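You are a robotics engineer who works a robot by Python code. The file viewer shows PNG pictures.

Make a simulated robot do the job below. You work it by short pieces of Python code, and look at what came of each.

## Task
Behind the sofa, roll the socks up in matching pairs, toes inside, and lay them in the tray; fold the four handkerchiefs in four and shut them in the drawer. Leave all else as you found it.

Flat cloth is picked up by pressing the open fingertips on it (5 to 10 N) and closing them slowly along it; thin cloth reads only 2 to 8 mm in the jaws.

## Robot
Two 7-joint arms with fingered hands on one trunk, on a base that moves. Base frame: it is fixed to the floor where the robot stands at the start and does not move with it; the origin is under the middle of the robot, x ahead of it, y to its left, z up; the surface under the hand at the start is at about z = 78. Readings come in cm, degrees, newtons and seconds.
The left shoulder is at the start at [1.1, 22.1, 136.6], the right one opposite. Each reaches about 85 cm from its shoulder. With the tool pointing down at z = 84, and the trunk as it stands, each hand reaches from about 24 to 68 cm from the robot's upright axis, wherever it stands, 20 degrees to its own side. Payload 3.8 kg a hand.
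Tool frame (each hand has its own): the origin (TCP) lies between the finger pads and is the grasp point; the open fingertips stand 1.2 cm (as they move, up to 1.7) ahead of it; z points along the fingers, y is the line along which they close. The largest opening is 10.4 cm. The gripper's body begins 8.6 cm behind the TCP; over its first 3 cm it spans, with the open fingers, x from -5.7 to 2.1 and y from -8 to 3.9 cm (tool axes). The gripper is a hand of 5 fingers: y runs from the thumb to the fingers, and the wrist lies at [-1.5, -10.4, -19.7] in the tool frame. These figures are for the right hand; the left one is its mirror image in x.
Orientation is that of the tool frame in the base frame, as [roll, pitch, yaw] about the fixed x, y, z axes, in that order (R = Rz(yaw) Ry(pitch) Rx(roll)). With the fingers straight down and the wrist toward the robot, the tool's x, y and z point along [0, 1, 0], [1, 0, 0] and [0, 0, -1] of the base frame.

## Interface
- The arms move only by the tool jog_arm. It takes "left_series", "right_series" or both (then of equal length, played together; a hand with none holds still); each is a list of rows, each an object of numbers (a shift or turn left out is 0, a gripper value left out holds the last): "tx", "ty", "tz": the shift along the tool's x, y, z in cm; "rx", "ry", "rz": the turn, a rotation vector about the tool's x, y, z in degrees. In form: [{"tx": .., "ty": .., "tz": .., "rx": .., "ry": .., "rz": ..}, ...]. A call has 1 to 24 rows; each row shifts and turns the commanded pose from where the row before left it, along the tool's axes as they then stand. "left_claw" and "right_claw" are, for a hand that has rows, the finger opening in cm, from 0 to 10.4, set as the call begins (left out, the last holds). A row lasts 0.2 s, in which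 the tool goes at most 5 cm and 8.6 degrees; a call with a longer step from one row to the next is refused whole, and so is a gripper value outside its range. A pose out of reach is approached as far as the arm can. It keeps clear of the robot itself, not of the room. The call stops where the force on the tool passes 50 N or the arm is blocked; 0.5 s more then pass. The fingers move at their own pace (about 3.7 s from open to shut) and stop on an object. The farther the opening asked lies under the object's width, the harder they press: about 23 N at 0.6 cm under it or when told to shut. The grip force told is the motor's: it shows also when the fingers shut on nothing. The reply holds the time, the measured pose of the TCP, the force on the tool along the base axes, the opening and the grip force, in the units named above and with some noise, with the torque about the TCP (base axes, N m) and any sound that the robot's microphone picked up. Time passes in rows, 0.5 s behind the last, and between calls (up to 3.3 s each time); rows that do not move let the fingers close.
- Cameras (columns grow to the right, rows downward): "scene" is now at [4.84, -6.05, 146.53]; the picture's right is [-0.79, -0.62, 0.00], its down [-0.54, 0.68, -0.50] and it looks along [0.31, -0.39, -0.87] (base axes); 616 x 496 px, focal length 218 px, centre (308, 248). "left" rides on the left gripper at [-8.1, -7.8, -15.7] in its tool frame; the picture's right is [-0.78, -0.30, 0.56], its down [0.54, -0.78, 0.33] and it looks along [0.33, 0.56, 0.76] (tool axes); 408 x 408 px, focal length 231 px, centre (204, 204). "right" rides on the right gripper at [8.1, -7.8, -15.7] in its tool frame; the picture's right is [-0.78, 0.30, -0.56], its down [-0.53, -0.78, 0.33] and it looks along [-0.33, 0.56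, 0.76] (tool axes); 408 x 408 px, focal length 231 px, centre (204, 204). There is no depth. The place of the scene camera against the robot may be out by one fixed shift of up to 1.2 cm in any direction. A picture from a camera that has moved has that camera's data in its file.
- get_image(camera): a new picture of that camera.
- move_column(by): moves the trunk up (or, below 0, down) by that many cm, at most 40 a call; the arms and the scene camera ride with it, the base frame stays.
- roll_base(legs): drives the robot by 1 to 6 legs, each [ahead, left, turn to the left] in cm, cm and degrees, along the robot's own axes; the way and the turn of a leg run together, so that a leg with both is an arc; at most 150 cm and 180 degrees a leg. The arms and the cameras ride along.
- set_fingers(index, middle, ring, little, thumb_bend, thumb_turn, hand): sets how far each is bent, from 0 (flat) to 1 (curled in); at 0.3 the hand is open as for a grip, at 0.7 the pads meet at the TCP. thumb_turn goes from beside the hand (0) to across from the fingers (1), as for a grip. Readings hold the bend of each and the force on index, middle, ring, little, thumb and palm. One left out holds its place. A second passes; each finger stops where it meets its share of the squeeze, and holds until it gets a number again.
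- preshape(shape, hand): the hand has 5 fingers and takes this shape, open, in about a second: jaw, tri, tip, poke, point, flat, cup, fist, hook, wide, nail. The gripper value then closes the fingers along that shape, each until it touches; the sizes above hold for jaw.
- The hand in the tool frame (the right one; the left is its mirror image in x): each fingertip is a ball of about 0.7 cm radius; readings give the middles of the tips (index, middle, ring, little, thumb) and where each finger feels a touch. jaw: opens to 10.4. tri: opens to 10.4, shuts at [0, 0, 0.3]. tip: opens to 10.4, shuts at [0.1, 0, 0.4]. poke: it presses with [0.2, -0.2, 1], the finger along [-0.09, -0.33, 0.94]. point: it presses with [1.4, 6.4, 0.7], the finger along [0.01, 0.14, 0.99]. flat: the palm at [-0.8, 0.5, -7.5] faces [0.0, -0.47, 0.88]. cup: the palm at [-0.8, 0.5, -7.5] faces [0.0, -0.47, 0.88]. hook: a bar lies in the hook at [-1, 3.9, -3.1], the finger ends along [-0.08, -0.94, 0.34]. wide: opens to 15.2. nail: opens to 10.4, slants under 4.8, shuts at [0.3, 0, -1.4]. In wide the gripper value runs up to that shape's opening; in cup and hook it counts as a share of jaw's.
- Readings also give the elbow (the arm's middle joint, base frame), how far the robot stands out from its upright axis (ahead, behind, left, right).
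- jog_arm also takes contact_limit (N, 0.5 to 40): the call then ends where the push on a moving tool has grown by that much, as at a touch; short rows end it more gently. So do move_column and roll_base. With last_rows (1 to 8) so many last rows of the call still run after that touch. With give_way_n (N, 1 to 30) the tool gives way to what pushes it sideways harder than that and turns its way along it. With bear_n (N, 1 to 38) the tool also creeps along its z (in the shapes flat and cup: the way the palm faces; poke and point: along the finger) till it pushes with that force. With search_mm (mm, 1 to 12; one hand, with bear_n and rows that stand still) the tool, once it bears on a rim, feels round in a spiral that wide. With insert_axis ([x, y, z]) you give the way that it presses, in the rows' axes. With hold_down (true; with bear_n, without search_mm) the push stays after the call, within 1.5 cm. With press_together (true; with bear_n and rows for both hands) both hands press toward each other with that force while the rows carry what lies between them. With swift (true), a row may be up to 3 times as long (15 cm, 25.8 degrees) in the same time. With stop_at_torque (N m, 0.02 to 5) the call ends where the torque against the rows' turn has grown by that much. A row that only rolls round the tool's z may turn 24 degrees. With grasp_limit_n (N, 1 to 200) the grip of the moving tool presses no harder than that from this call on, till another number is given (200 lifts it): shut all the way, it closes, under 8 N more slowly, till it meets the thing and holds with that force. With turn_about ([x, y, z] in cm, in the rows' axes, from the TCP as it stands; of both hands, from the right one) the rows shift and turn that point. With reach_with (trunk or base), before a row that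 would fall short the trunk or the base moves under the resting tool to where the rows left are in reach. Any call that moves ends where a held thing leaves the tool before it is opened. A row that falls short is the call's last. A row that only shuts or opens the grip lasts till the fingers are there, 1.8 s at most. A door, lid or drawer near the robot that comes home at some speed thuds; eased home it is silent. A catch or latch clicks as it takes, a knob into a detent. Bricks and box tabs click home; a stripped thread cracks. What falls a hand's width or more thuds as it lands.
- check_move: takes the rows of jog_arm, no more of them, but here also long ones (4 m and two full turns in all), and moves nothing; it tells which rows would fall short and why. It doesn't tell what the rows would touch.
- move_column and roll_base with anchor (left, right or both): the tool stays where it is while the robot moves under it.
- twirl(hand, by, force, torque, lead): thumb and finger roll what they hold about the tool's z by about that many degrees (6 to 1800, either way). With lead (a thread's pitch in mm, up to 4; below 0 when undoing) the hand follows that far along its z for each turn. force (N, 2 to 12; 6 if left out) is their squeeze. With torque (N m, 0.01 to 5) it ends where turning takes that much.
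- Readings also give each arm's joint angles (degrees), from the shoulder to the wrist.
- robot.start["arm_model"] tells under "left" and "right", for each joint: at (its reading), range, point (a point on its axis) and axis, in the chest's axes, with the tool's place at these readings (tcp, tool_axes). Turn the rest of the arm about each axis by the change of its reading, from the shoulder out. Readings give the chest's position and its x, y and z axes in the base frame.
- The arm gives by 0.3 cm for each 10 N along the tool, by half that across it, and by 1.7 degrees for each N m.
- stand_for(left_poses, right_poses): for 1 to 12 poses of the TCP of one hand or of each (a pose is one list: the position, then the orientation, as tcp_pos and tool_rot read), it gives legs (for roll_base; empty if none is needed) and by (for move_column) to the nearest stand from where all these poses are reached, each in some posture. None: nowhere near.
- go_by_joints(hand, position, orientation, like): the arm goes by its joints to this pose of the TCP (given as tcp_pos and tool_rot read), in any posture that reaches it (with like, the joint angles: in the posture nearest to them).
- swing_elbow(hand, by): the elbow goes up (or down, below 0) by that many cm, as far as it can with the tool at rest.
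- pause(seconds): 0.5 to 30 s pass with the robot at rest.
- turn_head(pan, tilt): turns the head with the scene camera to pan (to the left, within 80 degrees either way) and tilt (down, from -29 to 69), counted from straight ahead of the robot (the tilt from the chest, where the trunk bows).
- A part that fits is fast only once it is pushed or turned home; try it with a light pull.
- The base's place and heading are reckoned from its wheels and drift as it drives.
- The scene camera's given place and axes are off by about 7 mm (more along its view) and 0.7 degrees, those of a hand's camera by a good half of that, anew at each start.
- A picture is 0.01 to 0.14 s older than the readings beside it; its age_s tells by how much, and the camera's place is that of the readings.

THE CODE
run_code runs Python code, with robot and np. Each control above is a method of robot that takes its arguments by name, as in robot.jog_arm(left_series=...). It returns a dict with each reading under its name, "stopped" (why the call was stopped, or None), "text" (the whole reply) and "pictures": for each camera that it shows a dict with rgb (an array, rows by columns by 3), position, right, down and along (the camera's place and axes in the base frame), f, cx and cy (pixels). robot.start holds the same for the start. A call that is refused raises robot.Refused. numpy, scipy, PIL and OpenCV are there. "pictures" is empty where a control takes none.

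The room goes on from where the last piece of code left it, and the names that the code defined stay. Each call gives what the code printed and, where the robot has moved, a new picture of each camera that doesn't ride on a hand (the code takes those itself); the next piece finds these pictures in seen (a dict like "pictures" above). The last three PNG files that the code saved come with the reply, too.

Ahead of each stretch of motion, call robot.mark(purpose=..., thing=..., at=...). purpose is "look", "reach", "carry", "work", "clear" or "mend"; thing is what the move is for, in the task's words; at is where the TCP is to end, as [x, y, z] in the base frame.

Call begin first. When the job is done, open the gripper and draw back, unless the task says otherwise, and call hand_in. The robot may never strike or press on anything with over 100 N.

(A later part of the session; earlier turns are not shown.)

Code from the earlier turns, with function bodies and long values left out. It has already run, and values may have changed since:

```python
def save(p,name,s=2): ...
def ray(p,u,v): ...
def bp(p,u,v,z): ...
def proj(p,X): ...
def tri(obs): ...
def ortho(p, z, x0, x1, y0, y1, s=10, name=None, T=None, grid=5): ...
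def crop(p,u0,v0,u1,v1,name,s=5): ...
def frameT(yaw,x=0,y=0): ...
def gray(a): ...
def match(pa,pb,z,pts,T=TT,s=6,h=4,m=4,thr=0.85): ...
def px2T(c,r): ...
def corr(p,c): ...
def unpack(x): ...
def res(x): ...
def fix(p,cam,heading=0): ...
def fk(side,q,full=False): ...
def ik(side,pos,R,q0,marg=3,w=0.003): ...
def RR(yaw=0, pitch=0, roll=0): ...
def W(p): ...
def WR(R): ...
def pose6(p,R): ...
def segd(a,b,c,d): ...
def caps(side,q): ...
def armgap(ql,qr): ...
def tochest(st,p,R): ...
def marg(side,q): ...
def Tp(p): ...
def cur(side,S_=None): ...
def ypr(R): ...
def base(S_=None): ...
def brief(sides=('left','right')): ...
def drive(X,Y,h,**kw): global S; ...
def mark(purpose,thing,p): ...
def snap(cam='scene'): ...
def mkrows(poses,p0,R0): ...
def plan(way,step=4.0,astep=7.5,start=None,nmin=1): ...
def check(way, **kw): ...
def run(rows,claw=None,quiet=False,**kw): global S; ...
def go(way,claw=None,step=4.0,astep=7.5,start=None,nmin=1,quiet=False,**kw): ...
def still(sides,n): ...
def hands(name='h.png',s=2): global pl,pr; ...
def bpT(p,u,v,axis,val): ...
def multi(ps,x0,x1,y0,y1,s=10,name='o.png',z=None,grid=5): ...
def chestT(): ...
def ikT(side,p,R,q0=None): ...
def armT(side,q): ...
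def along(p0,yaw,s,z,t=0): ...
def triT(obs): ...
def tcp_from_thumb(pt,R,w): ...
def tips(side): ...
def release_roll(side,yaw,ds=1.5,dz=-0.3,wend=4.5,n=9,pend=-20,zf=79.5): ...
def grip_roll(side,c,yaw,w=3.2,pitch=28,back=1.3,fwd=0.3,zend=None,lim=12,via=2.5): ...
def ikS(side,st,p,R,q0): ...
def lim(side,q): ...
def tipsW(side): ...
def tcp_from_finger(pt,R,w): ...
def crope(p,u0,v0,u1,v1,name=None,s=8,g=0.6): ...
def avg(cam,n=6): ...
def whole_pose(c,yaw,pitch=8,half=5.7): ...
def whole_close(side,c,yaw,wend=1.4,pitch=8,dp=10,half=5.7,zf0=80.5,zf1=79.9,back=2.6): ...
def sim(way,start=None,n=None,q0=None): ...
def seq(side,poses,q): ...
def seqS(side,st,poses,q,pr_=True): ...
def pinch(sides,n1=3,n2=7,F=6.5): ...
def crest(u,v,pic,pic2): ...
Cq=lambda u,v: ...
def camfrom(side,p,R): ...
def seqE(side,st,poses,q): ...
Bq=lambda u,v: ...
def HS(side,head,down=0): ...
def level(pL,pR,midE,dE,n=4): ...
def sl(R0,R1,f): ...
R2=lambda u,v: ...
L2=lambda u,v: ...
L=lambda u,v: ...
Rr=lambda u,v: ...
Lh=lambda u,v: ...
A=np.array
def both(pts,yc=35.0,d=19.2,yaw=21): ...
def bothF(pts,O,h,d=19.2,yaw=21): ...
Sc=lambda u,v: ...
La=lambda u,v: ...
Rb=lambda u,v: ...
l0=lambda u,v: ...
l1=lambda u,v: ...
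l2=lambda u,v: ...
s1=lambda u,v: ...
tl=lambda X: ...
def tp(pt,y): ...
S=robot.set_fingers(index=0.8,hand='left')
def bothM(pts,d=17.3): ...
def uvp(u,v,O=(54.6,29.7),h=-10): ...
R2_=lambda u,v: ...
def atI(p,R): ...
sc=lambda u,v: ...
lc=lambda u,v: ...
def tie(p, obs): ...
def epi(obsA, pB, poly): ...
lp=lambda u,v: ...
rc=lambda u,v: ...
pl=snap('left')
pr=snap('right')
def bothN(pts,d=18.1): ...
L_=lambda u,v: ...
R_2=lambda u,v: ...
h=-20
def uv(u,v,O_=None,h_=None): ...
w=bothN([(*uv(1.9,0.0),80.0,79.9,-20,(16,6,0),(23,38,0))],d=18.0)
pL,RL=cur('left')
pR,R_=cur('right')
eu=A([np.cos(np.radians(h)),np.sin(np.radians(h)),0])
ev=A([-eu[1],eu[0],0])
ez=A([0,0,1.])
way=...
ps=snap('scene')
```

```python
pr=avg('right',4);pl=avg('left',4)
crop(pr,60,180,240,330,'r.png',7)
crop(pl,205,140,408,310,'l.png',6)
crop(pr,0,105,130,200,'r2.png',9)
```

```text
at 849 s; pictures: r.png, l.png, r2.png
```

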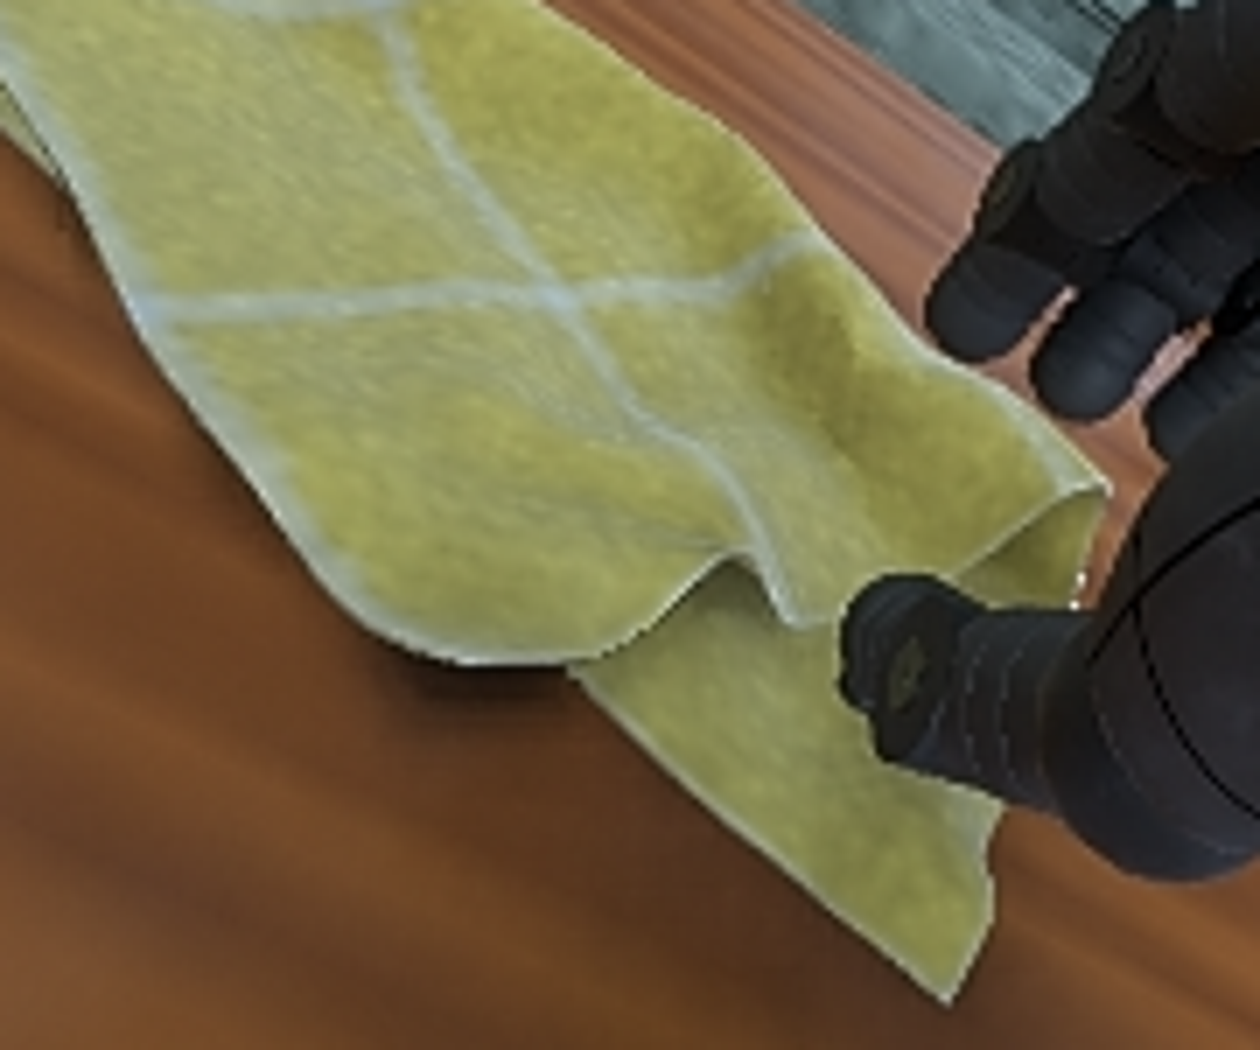

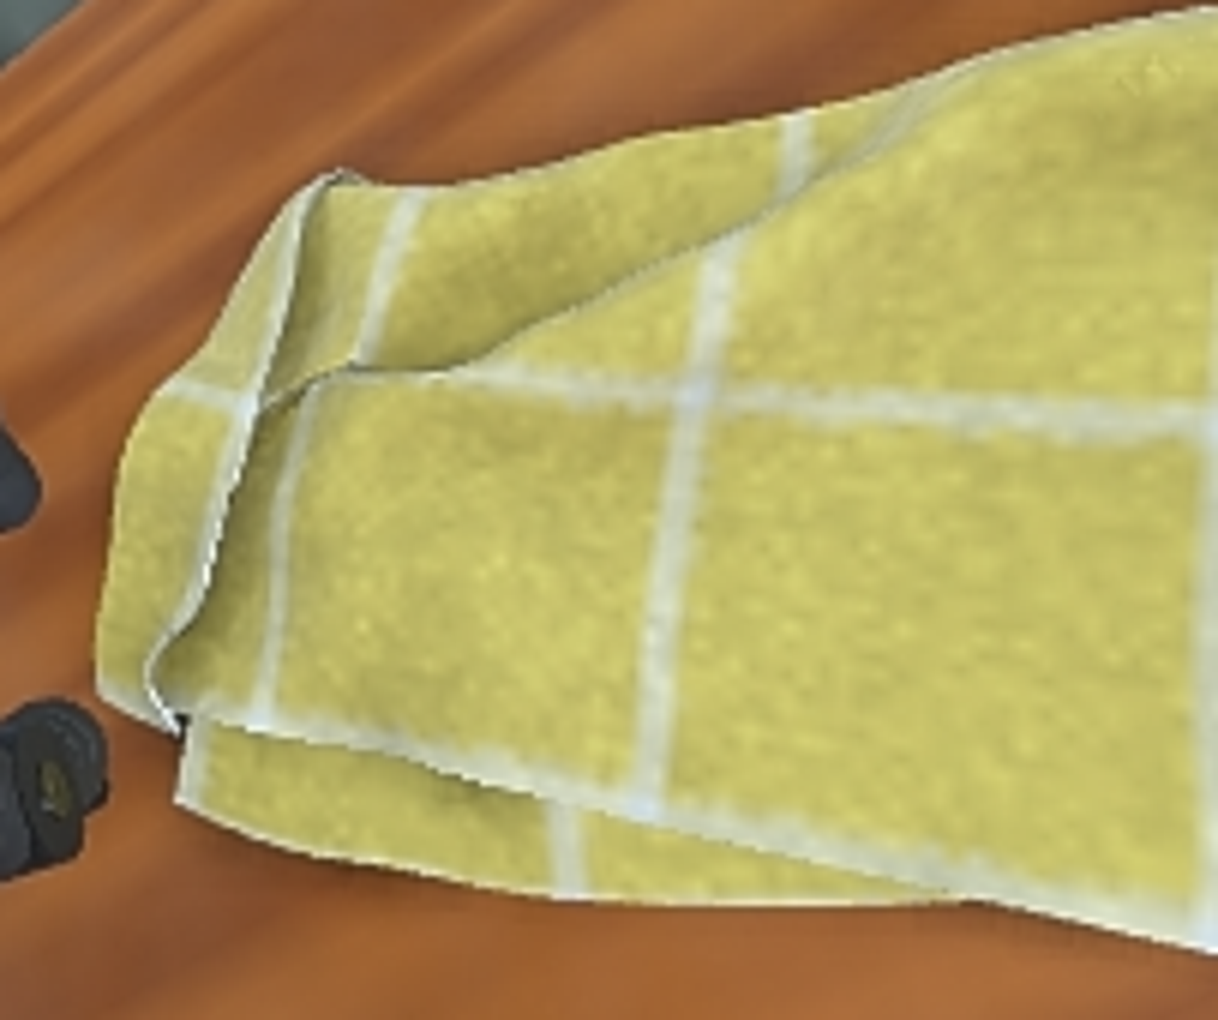

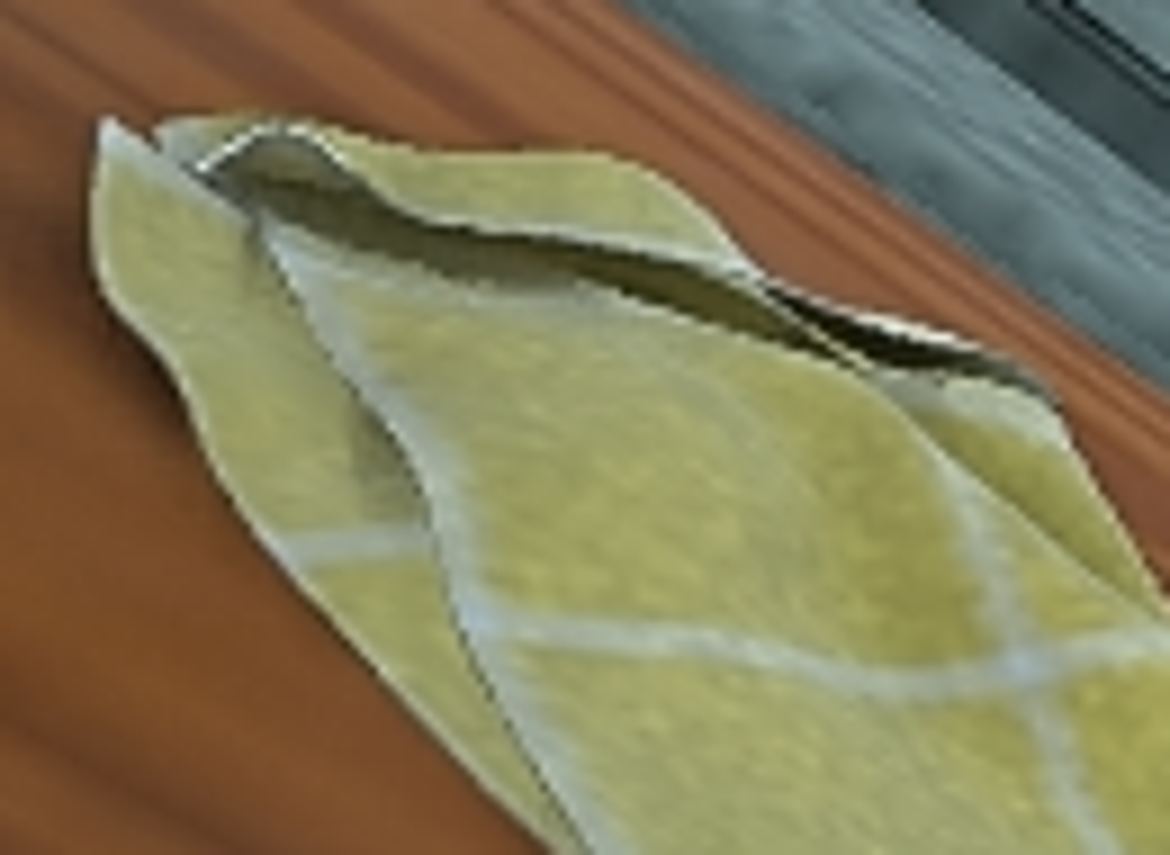

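```python
ps=avg('scene',4)
crop(ps,330,160,430,240,'s.png',12)
Rr=lambda u,v:(60+u/7,180+v/7);R2=lambda u,v:(u/9,105+v/9);Ll=lambda u,v:(205+u/6,140+v/6)
print('U',triT([(pl,*Ll(178,800)),(pr,*R2(105,120))]))
print('G',triT([(pl,*Ll(180,735)),(pr,*R2(195,172))]))
print('lip1',triT([(pl,*Ll(150,680)),(pr,*R2(285,125))]))
print('lip6',triT([(pl,*Ll(243,410)),(pr,*R2(755,272))]))
print('hem6',triT([(pl,*Ll(262,720)),(pr,*R2(265,222))]))
print('hem12',triT([(pl,*Ll(648,812)),(pr,*R2(475,618))]))
print('low6',triT([(pl,*Ll(570,897)),(pr,*R2(280,558))]))
print('x12',triT([(pl,*Ll(695,397)),(pr,*R2(1020,665))]))
print('hem18',triT([(pl,*Ll(1210,945)),(pr,*Rr(145,312))]))
print('D',bpT(pr,*Rr(947,1003),2,78.1))
```

```text
U (array([67.14, 36.22, 79.32]), np.float64(0.5))
G (array([68.27, 35.89, 78.88]), np.float64(0.3))
lip1 (array([69.03, 35.71, 79.59]), np.float64(0.2))
lip6 (array([71.91, 31.9 , 80.29]), np.float64(0.7))
hem6 (array([67.55, 34.6 , 79.16]), np.float64(2.5))
hem12 (array([63.87, 30.26, 78.52]), np.float64(0.0))
low6 (array([63.49, 31.79, 78.21]), np.float64(0.3))
x12 (array([68.19, 26.35, 79.35]), np.float64(0.4))
hem18 (array([60.01, 25.91, 78.16]), np.float64(1.5))
D [56.40126007 14.77857617 78.1       ]
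at 849 s; pictures: s.png
```

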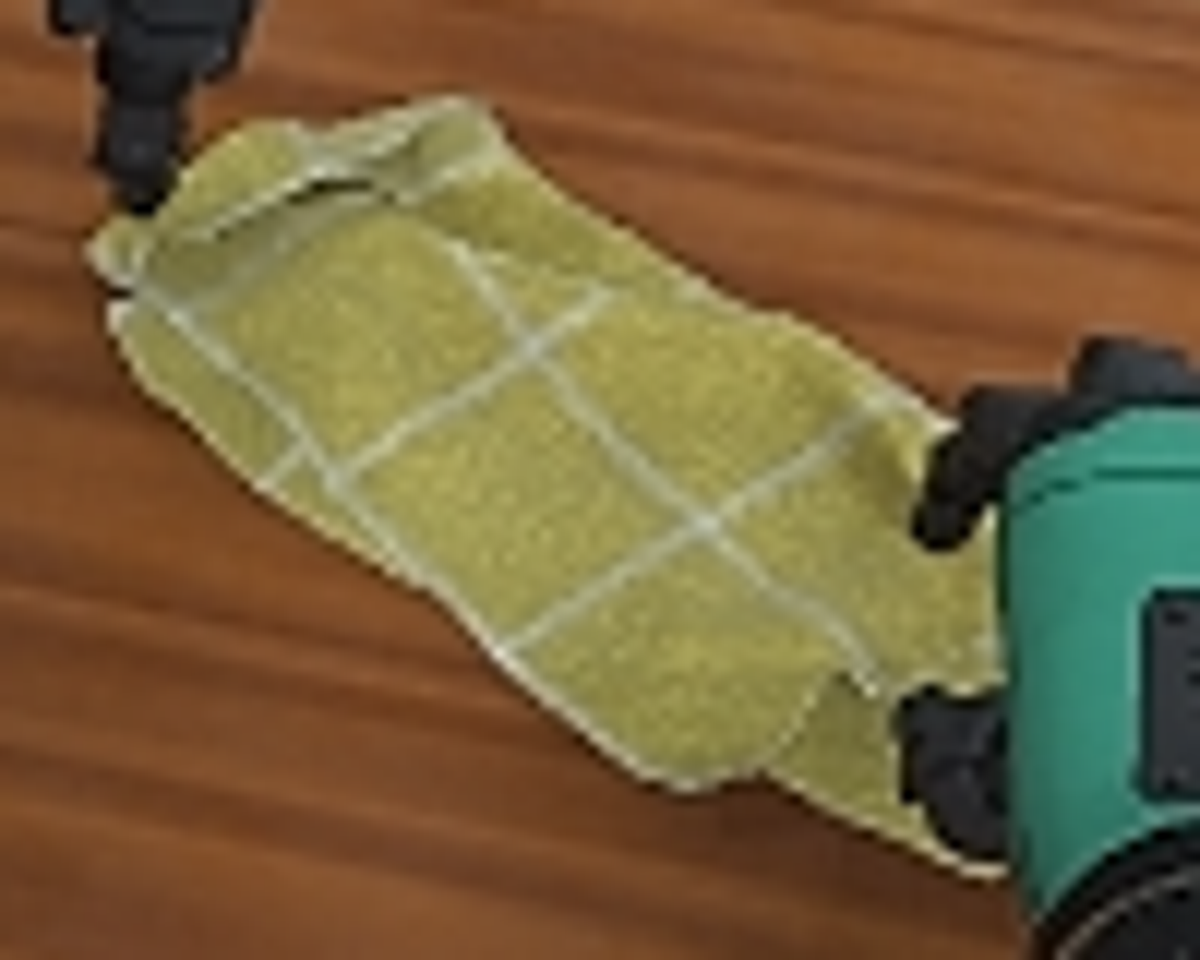

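```python
Ss=lambda u,v:(330+u/12,160+v/12)
pt=tie(ps,[(A([60.01,25.91,78.2]),Ss(502,660)),(A([63.87,30.26,78.52]),Ss(335,490))]) if True else ps
H18=A([60.01,25.91,78.2])
for z in (78.2,79,79.5,80,80.5):
    p=bpT(pr,*Rr(470,663),2,z);print(z,p.round(2),np.linalg.norm(p-H18).round(2),bpT(pt,*Ss(685,788),2,z).round(2))
print('arch',triT([(pr,*Rr(738,552)),(pt,*Ss(838,672))]),'side18',triT([(pr,*Rr(795,625)),(pt,*Ss(878,695))]),'x18',triT([(pr,*Rr(555,295)),(pt,*Ss(703,525))]))
print('fold r',[bpT(pr,*Rr(1108,490),2,z).round(1) for z in (79,80)],'low hem',bpT(pr,*Rr(570,672),2,78.1))
print(Tp(pr['position']))
```

```text
shift [ 0.54 -0.31  0.51] [-0.1 -0.2  0.3 -0.3  0.8 -0.5  0.8]
78.2 [57.5  21.07 78.2 ] 5.46 [57.38 21.54 78.2 ]
79 [56.54 21.3  79.  ] 5.83 [56.78 21.71 79.  ]
79.5 [55.94 21.45 79.5 ] 6.18 [56.4  21.82 79.5 ]
80 [55.34 21.59 80.  ] 6.61 [56.02 21.93 80.  ]
80.5 [54.74 21.74 80.5 ] 7.11 [55.64 22.04 80.5 ]
arch (array([60.81, 18.58, 78.85]), np.float64(0.9)) side18 (array([60.55, 17.53, 78.57]), np.float64(1.6)) x18 (array([64.82, 21.79, 78.39]), np.float64(0.5))
fold r [array([68.4, 11.2, 79. ]), array([66.1, 12.4, 80. ])] low hem [58.23143079 19.94521788 78.1       ]
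[43.55506545 24.45397684 89.8243362 ]
at 849 s; pictures: none, as the robot has not moved
```

```python
print(S['left_fingertips'],S['right_fingertips'])
def atT(p,R,w): return A(p)-R@A([0,-(w/2+0.75),0.28]),R
RRp=RR(-8,21,0);RLs=RR(4,19,10)
wa={'right':[(A([60,19,83.2]),RR(-2,30,0)),atT((57.75,21.5,80.6),RRp,4.5)],'left':[(A([70,34,84.5]),RR(0,12,5)),atT((68.0,31.6,81.0),RLs,6)]}
Q=sim(wa,n=1)
st={s:wa[s][-1] for s in wa}
wb={'right':[atT((57.75,21.5,78.75),RRp,4.5)]*2,'left':[atT((68.0,31.6,79.3),RLs,6),atT((73.6,38.0,79.0),RLs,6)]}
Q=sim(wb,start=st,q0=Q,n=1)
```

```text
[[-0.62, 2.01, 0.41], [1.08, 2.13, 0.32], [2.8, 2.06, 0.0], [4.29, 2.34, -1.36], [-0.04, -2.1, 0.29]] [[0.62, 1.98, 0.41], [-1.11, 1.99, 0.36], [-2.58, 2.05, 0.11], [-4.2, 2.3, -1.19], [0.16, -2.22, 0.42]]
 0 r [60. 18. 83.] e0.0 26j4 [ 26  41 -53 118 -25 -62  74] l [70. 35. 84.] e0.0 38j3 [  94   24 -109   87   37  -59   86] gap 7.3
 1 r [60. 20. 83.] e0.0 28j4 [ 30  36 -53 116 -19 -70  69] l [71. 33. 84.] e0.0 36j3 [  93   18 -111   83   32  -65   91] gap 3.2
 2 r [60. 21. 82.] e0.0 32j4 [ 32  30 -53 112 -15 -76  67] l [71. 32. 82.] e0.0 34j2 [  90   11 -112   75   27  -69   95] gap 0.3
 2 r [60. 21. 82.] e0.0 32j4 [ 32  30 -53 112 -15 -76  67] l [71. 32. 82.] e0.0 34j2 [  90   11 -112   75   27  -69   95] gap 0.3
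 0 r [60. 21. 80.] e0.0 35j4 [ 31  30 -54 109 -17 -74  69] l [72. 32. 81.] e0.0 33j2 [  88   10 -113   73   26  -68   96] gap 0.4
 1 r [60. 21. 80.] e0.0 35j4 [ 31  30 -54 109 -17 -74  69] l [72. 33. 81.] e0.0 34j2 [  88   11 -113   72   25  -66   95] gap 0.9
 2 r [60. 21. 80.] e0.0 35j4 [ 31  30 -54 109 -17 -74  69] l [74. 35. 81.] e0.0 33j3 [  88   12 -114   69   26  -62   94] gap 2.7
 3 r [60. 21. 80.] e0.0 35j4 [ 31  30 -54 109 -17 -74  69] l [77. 38. 80.] e0.0 33j3 [  88   13 -114   64   27  -56   91] gap 5.7
 3 r [60. 21. 80.] e0.0 35j4 [ 31  30 -54 109 -17 -74  69] l [77. 38. 80.] e0.0 33j3 [  88   13 -114   64   27  -56   91] gap 5.7
at 849 s; pictures: none, as the robot has not moved
```

```python
RRp=RR(22,21,0);RLs=RR(-8,19,10)
wa={'right':[(A([59.6,20,83.2]),RR(12,30,0)),atT((57.75,21.5,80.6),RRp,4.5)],'left':[(A([70,33.5,84.5]),RR(-6,12,5)),atT((68.0,31.6,81.0),RLs,6)]}
Q=sim(wa,n=1)
st={s:wa[s][-1] for s in wa}
wb={'right':[atT((57.75,21.5,78.75),RRp,4.5)]*2,'left':[atT((68.0,31.6,79.3),RLs,6),atT((73.6,38.0,79.0),RLs,6)]}
Q=sim(wb,start=st,q0=Q,n=1)
```

```text
0 r [60. 19. 83.] e0.0 26j4 [ 27  47 -55 118 -24 -52  75] l [69. 35. 84.] e0.0 38j3 [  95   26 -109   88   38  -55   82] gap 8.7
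 1 r [60. 20. 83.] e0.0 26j4 [ 32  47 -56 118 -13 -50  68] l [70. 33. 84.] e0.0 37j3 [  94   23 -110   86   34  -57   84] gap 5.6
 2 r [60. 21. 83.] e0.0 28j4 [ 37  47 -59 116  -2 -48  61] l [71. 32. 84.] e0.0 36j3 [  93   20 -111   84   28  -58   87] gap 2.5
 3 r [60. 23. 82.] e0.0 31j4 [ 42  46 -62 113   8 -46  54] l [71. 31. 82.] e0.0 35j3 [  91   16 -112   80   23  -59   90] gap -0.7
 3 r [60. 23. 82.] e0.0 31j4 [ 42  46 -62 113   8 -46  54] l [71. 31. 82.] e0.0 35j3 [  91   16 -112   80   23  -59   90] gap -0.7
 0 r [60. 23. 80.] e0.0 33j4 [ 41  45 -62 111   6 -44  55] l [71. 31. 81.] e0.0 34j3 [  89   15 -113   78   21  -58   91] gap -0.6
 1 r [60. 23. 80.] e0.0 33j4 [ 41  45 -62 111   6 -44  55] l [72. 32. 81.] e0.0 34j3 [  89   16 -113   77   21  -56   90] gap 0.2
 2 r [60. 23. 80.] e0.0 33j4 [ 41  45 -62 111   6 -44  55] l [74. 34. 81.] e0.0 33j3 [  89   17 -114   73   21  -51   89] gap 2.2
 3 r [60. 23. 80.] e0.0 33j4 [ 41  45 -62 111   6 -44  55] l [77. 37. 80.] e0.0 33j3 [  89   18 -114   68   23  -45   86] gap 5.1
 3 r [60. 23. 80.] e0.0 33j4 [ 41  45 -62 111   6 -44  55] l [77. 37. 80.] e0.0 33j3 [  89   18 -114   68   23  -45   86] gap 5.1
at 849 s; pictures: none, as the robot has not moved
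```

```python
RRp=RR(16,21,0);RLs=RR(-42,19,16)
wa={'right':[(A([59.6,20,83.2]),RR(9,30,0)),atT((57.75,21.5,80.6),RRp,4.5)],'left':[(A([69.5,33.5,84.5]),RR(-24,12,8)),atT((68.0,31.6,81.0),RLs,6)]}
Q=sim(wa,n=1)
st={s:wa[s][-1] for s in wa}
wb={'right':[atT((57.75,21.5,78.75),RRp,4.5)]*2,'left':[atT((68.0,31.6,79.3),RLs,6),atT((73.6,38.0,79.0),RLs,6)]}
Q=sim(wb,start=st,q0=Q,n=1)
print(armT('left',Q['left']).round(0))
```

```text
0 r [59. 18. 83.] e0.0 26j4 [ 24  45 -54 118 -29 -54  78] l [69. 35. 84.] e0.0 37j3 [  95   29 -110   90   40  -50   76] gap 10.4
 1 r [60. 19. 83.] e0.0 25j4 [ 27  46 -55 119 -23 -54  74] l [69. 35. 84.] e0.0 36j3 [  96   29 -111   90   38  -46   73] gap 8.7
 2 r [60. 20. 83.] e0.0 25j4 [ 30  45 -55 119 -17 -54  70] l [69. 34. 84.] e0.0 35j3 [  96   28 -112   89   35  -43   70] gap 7.2
 3 r [60. 21. 83.] e0.0 26j4 [ 33  45 -56 118 -10 -53  66] l [70. 33. 84.] e0.0 34j3 [  95   28 -113   89   30  -39   69] gap 5.7
 4 r [60. 21. 83.] e0.0 28j4 [ 36  44 -58 116  -3 -53  62] l [70. 31. 83.] e0.0 34j3 [  93   26 -113   87   23  -35   69] gap 4.0
 5 r [60. 22. 82.] e0.0 30j4 [ 39  43 -59 114   3 -52  57] l [71. 29. 82.] e0.0 35j3 [  90   25 -112   84   16  -31   69] gap 2.5
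 5 r [60. 22. 82.] e0.0 30j4 [ 39  43 -59 114   3 -52  57] l [71. 29. 82.] e0.0 35j3 [  90   25 -112   84   16  -31   69] gap 2.5
 0 r [60. 22. 80.] e0.0 33j4 [ 37  43 -59 111   1 -50  58] l [71. 29. 81.] e0.0 36j3 [  87   24 -111   82   13  -30   70] gap 2.5
 1 r [60. 22. 80.] e0.0 33j4 [ 37  43 -59 111   1 -50  58] l [71. 30. 81.] e0.0 35j3 [  88   24 -112   80   14  -28   69] gap 3.4
 2 r [60. 22. 80.] e0.0 33j4 [ 37  43 -59 111   1 -50  58] l [73. 32. 80.] e0.0 34j3 [  88   25 -113   76   15  -23   68] gap 5.5
 3 r [60. 22. 80.] e0.0 33j4 [ 37  43 -59 111   1 -50  58] l [76. 36. 80.] e0.0 31j3 [  90   25 -116   69   18  -16   67] gap 8.5
 3 r [60. 22. 80.] e0.0 33j4 [ 37  43 -59 111   1 -50  58] l [76. 36. 80.] e0.0 31j3 [  90   25 -116   69   18  -16   67] gap 8.5
[[ 12.  45. 116.]
 [ 12.  52. 116.]
 [ 20.  56. 115.]
 [ 39.  62. 111.]
 [ 48.  57. 106.]
 [ 61.  43.  95.]
 [ 66.  41.  92.]]
at 849 s; pictures: none, as the robot has not moved
```

```python
RRp=RR(12,23,0);RLs=RR(-45,17,17)
wa={'right':[(A([59.6,20,83.2]),RR(7,30,0)),atT((57.75,21.5,80.4),RRp,4.5)],'left':[(A([69.5,33.5,84.8]),RR(-26,11,8)),atT((68.0,31.6,80.9),RLs,6)]}
Q=sim(wa,n=9)
mark('mend','yellow handkerchief (square the first fold)',wa['right'][-1][0])
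go(wa,claw={'left':6,'right':4.5},step=2,astep=6)
print(tips('left').round(1),tips('right').round(1))
ps=snap('scene');hands();crop(ps,310,100,490,260,'s.png',7)
```

```text
0 r [59. 18. 83.] e0.0 26j4 [ 24  45 -54 118 -29 -55  78] l [69. 35. 85.] e0.0 37j3 [  96   29 -110   90   41  -49   75] gap 10.6
 5 r [60. 22. 82.] e0.0 30j4 [ 36  42 -57 114  -4 -55  61] l [70. 29. 82.] e0.0 34j3 [  91   24 -113   83   21  -29   63] gap 2.6
t 851.5 stopped: None base [ 7.4 30.   0.1] chest [  7.9  29.9 116.6] bow 7.3
  right [60.31 22.06 81.88] ypr [12.5 22.8  0.1] F [ 0.5 -0.   0.4] w 4.1 g 0.0 ff [0.1, 0.1, 0.0, 0.0, 0.0, 0.1] q [35, 42, -57, 114, -3, -55, 60]
  left [70.43 29.11 82.17] ypr [-44.9  17.   16.9] F [ 0.1 -0.6 -0.2] w 5.89 g 0.0 ff [0.0, 0.0, 0.0, 0.1, 0.1, 0.0] q [91, 24, -112, 83, 21, -29, 62]
  ! left joints allow a turn about the tool's z of: [30.0, -80.0]
  ! right joints allow a turn about the tool's z of: [120.0, -50.0]
[[72.7 26.2 82.7]
 [73.8 27.4 83.2]
 [74.7 28.5 84. ]
 [75.3 29.5 85.6]
 [68.  31.6 80.8]] [[63.1 23.3 82.6]
 [63.3 21.6 82.7]
 [63.8 20.1 83. ]
 [63.6 18.5 84.2]
 [57.7 21.4 80.3]]
at 851 s; pictures: scene, h.png, s.png
```

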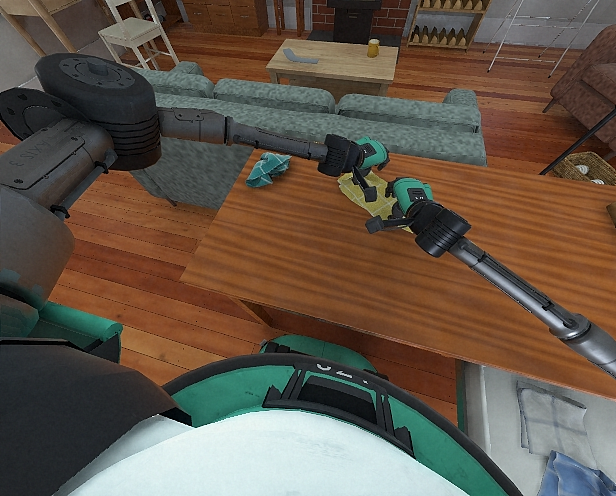

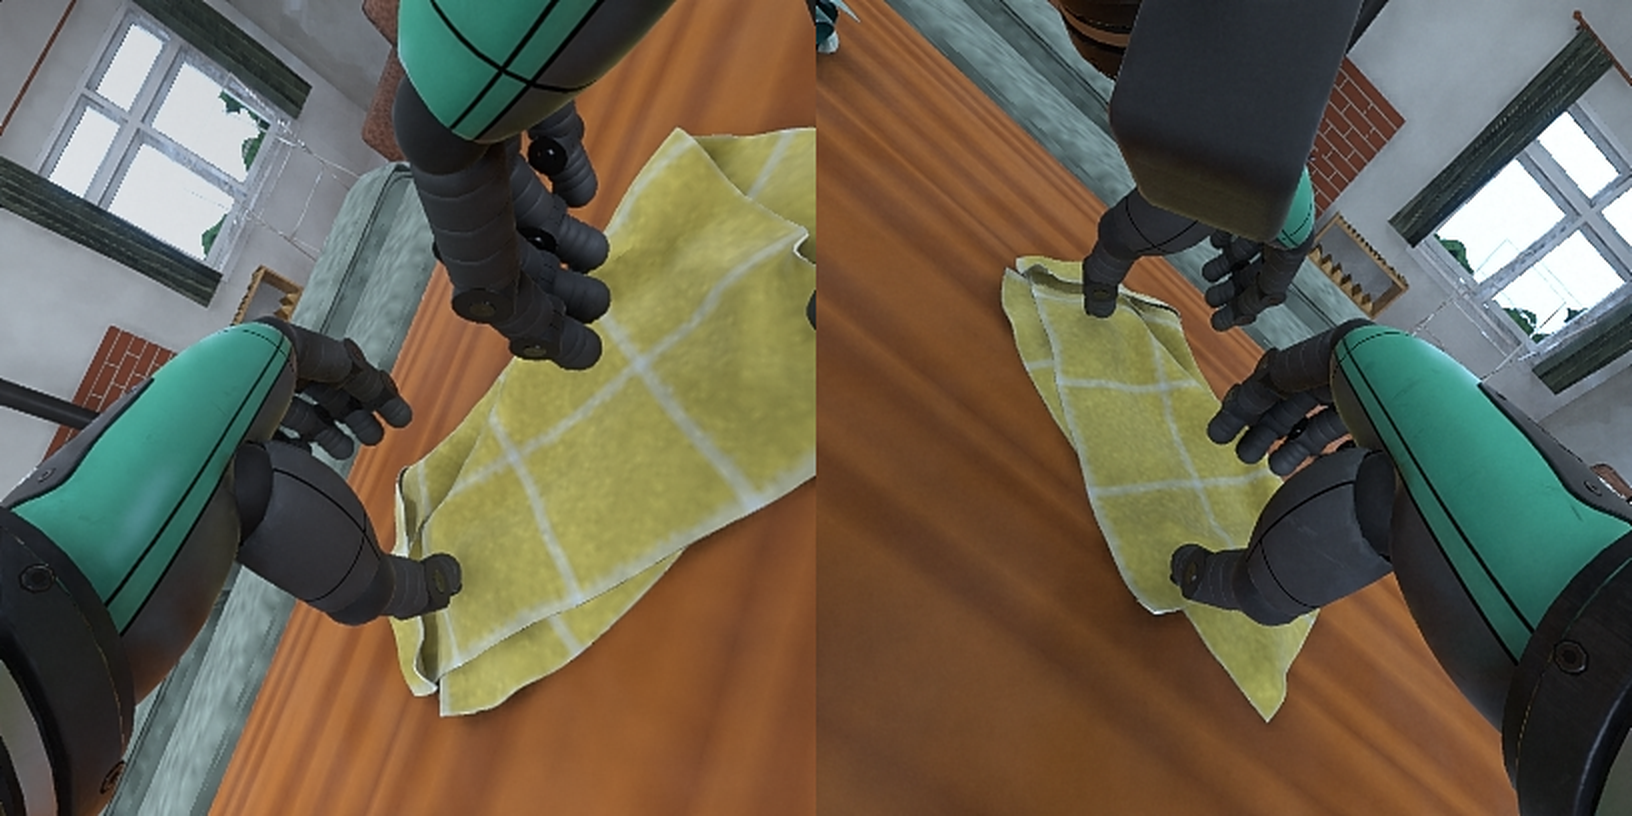

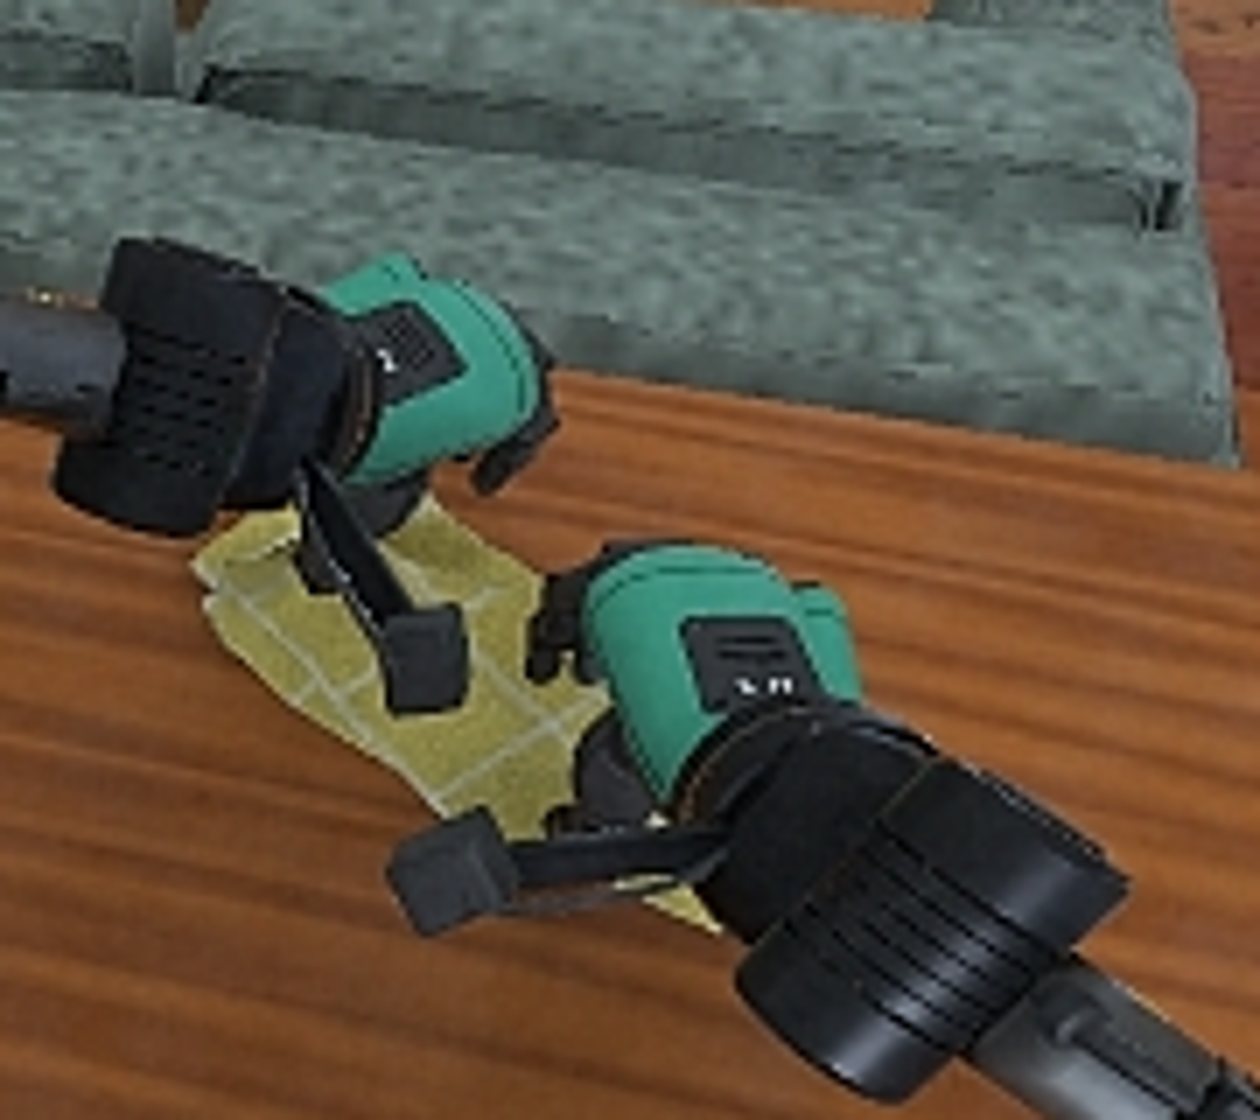

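```python
def mvT(side,p):
    P,R=cur(side);return (P+A(p)-tips(side)[4],R)
go({'right':[mvT('right',(57.7,21.6,78.55))],'left':[mvT('left',(68.0,31.6,79.3))]},step=0.6,contact_limit=5)
print(tips('left')[4].round(2),tips('right')[4].round(2))
hands()
```

```text
t 853.0 stopped: stopped in row 3 (right hand): the force on the tool changed by as much as was asked; the commanded pose now lies on the row's line, as far along as the tool got base [ 7.4 30.   0.1] chest [  7.9  29.9 116.5] bow 7.3
  right [60.25 22.25 80.48] ypr [12.5 22.8  0. ] F [ 0.4 -0.1  1.7] w 4.37 g 0.1 ff [0.0, 0.1, 0.0, 0.0, 0.0, 0.0] q [35, 41, -58, 113, -5, -53, 62]
  left [70.49 29.07 80.86] ypr [-44.8  17.1  16.8] F [-0.1 -0.5 -0.2] w 5.89 g 0.0 ff [0.0, 0.1, 0.1, 0.1, 0.0, 0.0] q [88, 24, -111, 82, 19, -29, 63]
  ! left joints allow a turn about the tool's z of: [30.0, -80.0]
  ! right joints allow a turn about the tool's z of: [110.0, -50.0]
  ! stopped in row 3 (right hand): the force on the tool changed by as much as was asked; the commanded pose now lies on the row's line, as far along as the tool got
[68.04 31.56 79.48] [57.72 21.62 79.03]
at 853 s; pictures: scene, h.png
```

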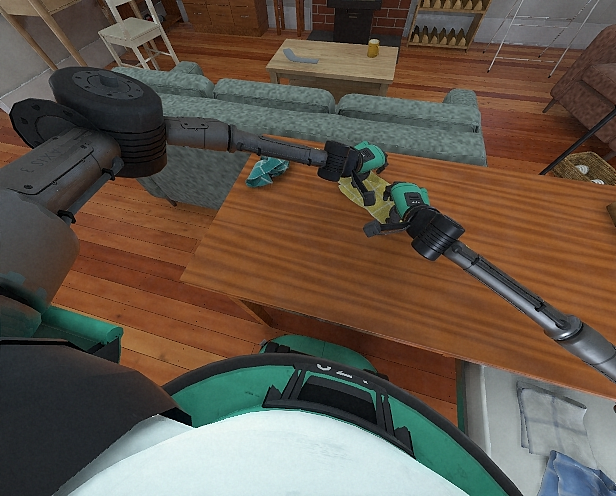

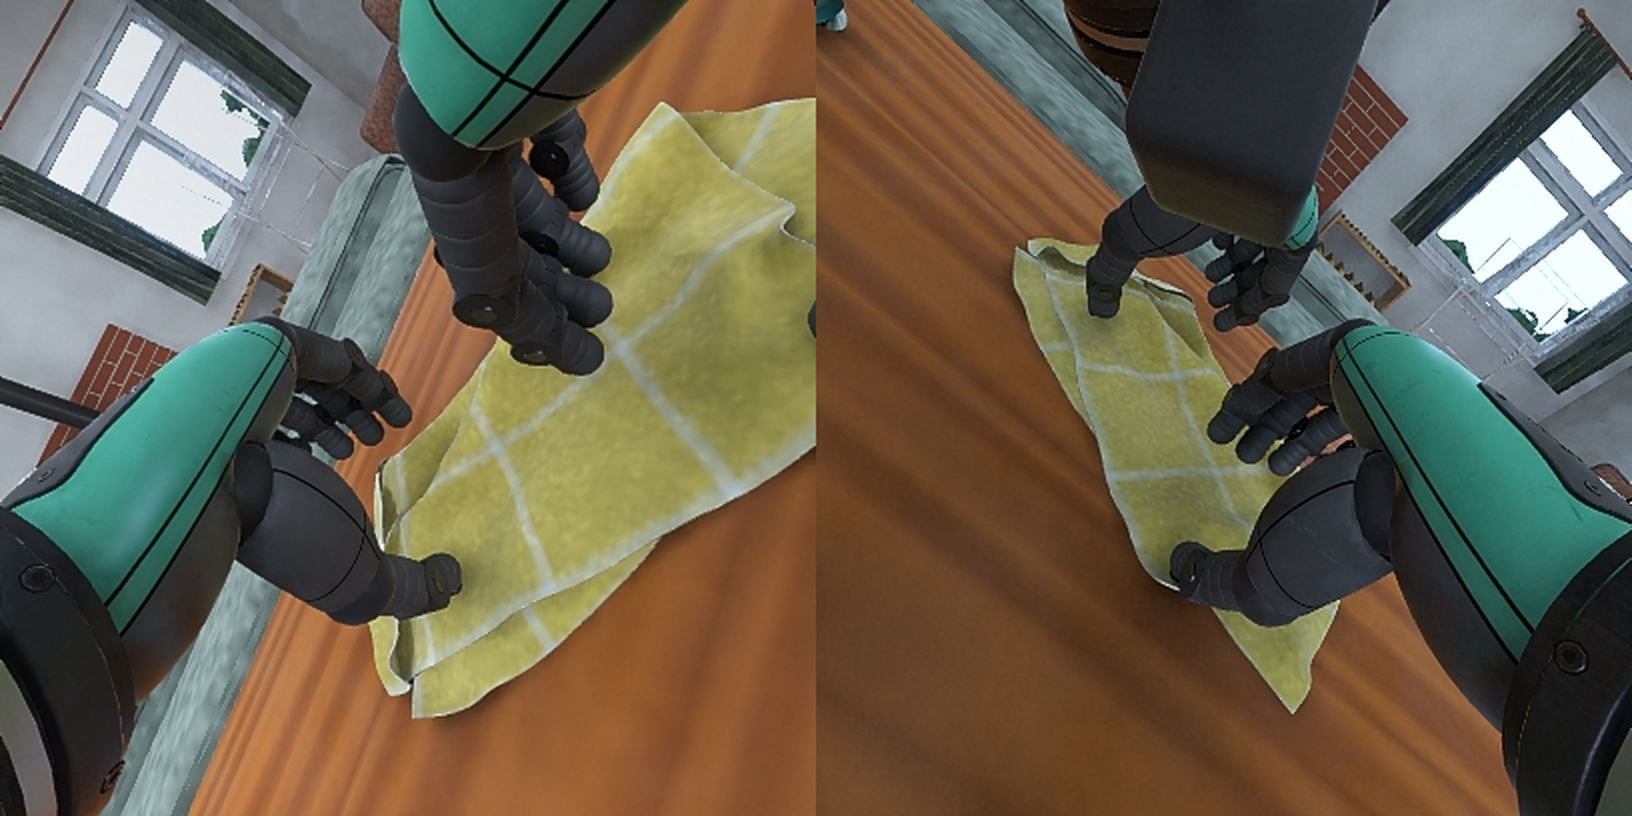

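```python
ip=triT([(pl,437/2,578/2),(pr,1102/2-408,299/2)]);print(ip)
P,R=cur('left');print('tool',R.T@(ip[0]-P),S['left_fingertips'][4])
print([ (k,S[k]) for k in S if k.startswith('right_') and ('touch' in k or 'torque' in k or 'bend' in k)])
crop(pr,150,240,250,330,'r.png',10)
```

```text
(array([67.69, 31.81, 79.76]), np.float64(2.5))
tool [ 0.00540345 -4.06346481 -0.10114521] [-0.04, -3.74, 0.3]
[('right_bend', [0.52, 0.53, 0.52, 0.52, 0.53, 1.0])]
at 853 s; pictures: r.png
```

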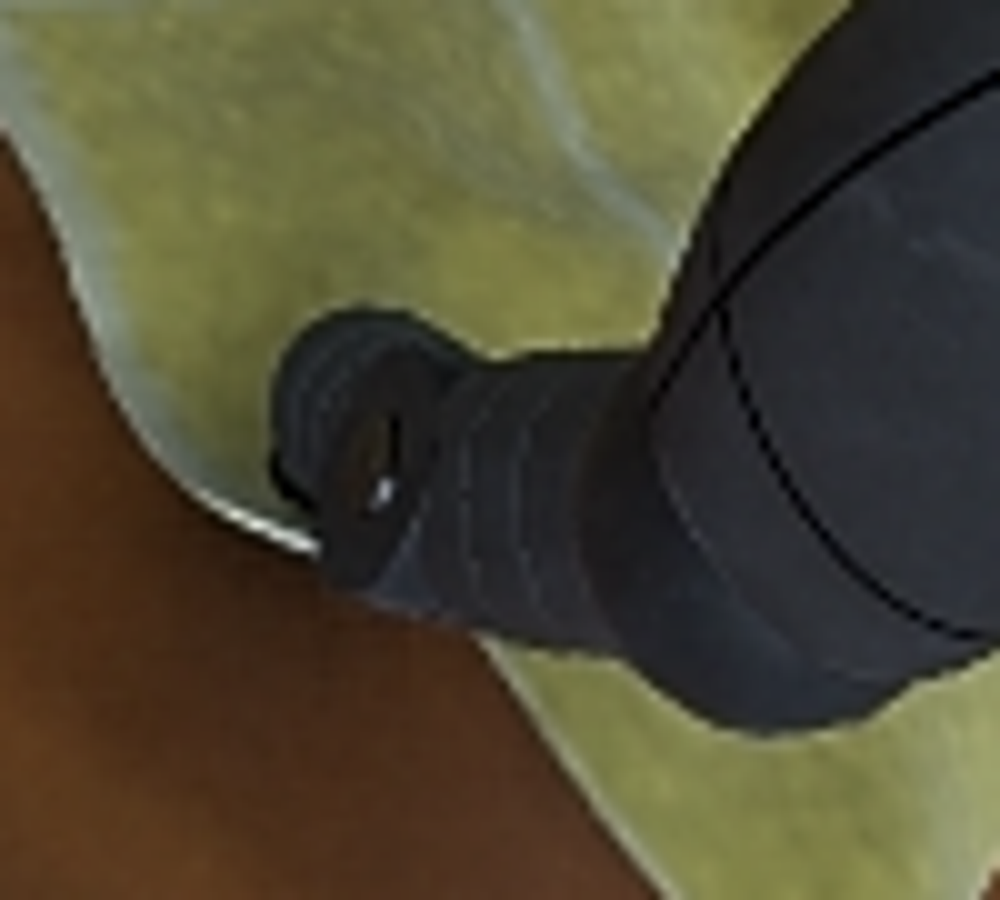

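```python
P,R=cur('right')
go({'right':[(P-A([0,0,0.17]),R)]*2,'left':[mvT('left',(69.0,32.7,79.3)),mvT('left',(71.2,35.2,79.2))]},step=0.6)
print(tips('left')[4].round(2),tips('right')[4].round(2))
hands()
```

```text
t 855.1 stopped: None base [ 7.4 30.   0.1] chest [  7.9  29.9 116.5] bow 7.3
  right [60.27 22.29 80.44] ypr [12.5 22.8  0.1] F [0.4 0.5 3.6] w 4.46 g 0.0 ff [0.0, 0.0, 0.0, 0.0, 0.0, 0.0] q [35, 41, -58, 112, -5, -53, 62]
  left [73.56 32.71 80.6 ] ypr [-44.8  17.1  16.8] F [-0.1 -0.4 -0.1] w 5.89 g 0.1 ff [0.0, 0.1, 0.0, 0.1, 0.0, 0.0] q [90, 25, -113, 75, 23, -21, 60]
  ! left joints allow a turn about the tool's z of: [70.0, -120.0]
  ! right joints allow a turn about the tool's z of: [130.0, -50.0]
[71.12 35.2  79.22] [57.74 21.66 78.99]
at 855 s; pictures: scene, h.png
```

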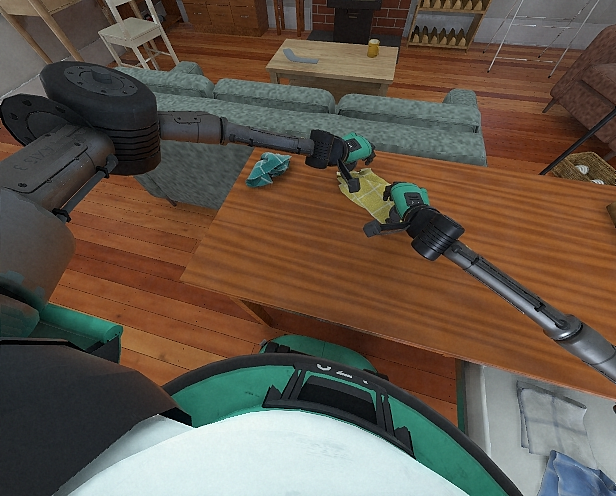

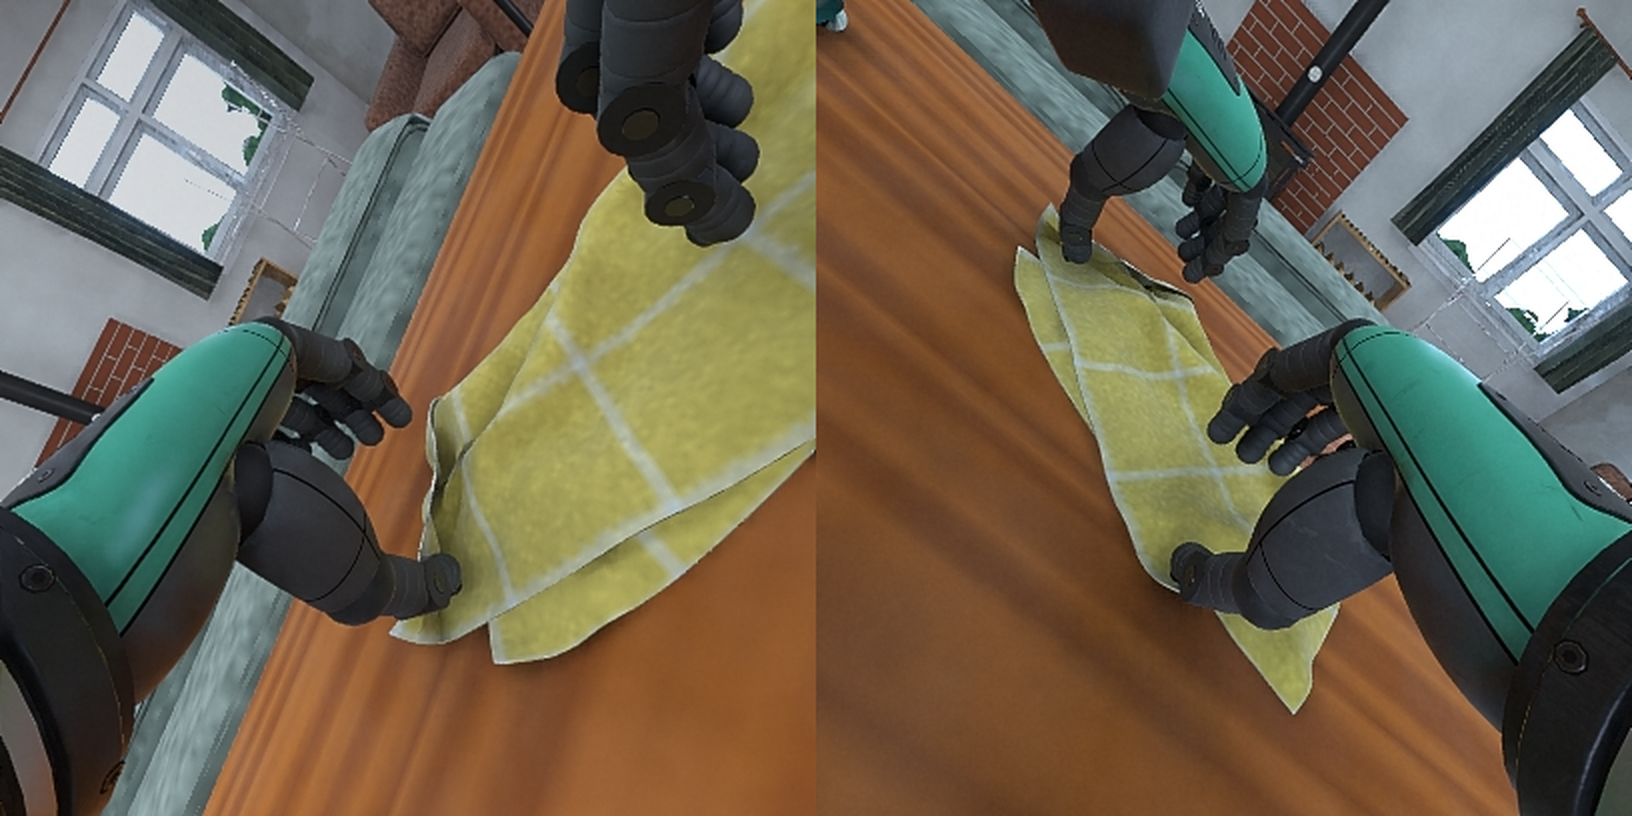

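```python
go({'left':[mvT('left',(72.6,36.5,78.9)),mvT('left',(74.3,38.0,78.85))]},step=0.6)
print(tips('left')[4].round(2),tips('right')[4].round(2))
hands();ps=snap('scene');multi([ps,pl,pr],52,86,8,46,s=14,name='o.png',grid=5)
```

```text
t 857.2 stopped: None base [ 7.4 30.   0.1] chest [  7.9  29.9 116.5] bow 7.2
  left [76.8  35.38 80.47] ypr [-44.8  17.   16.8] F [-0.5 -1.   1.7] w 5.92 g 0.1 ff [0.1, 0.0, 0.1, 0.0, 2.0, 0.0] q [92, 22, -118, 66, 30, -12, 56]
  ! left joints allow a turn about the tool's z of: [50.0, -110.0]
[74.36 37.87 79.09] [57.6  21.69 78.98]
at 857 s; pictures: scene, h.png, o.png
```

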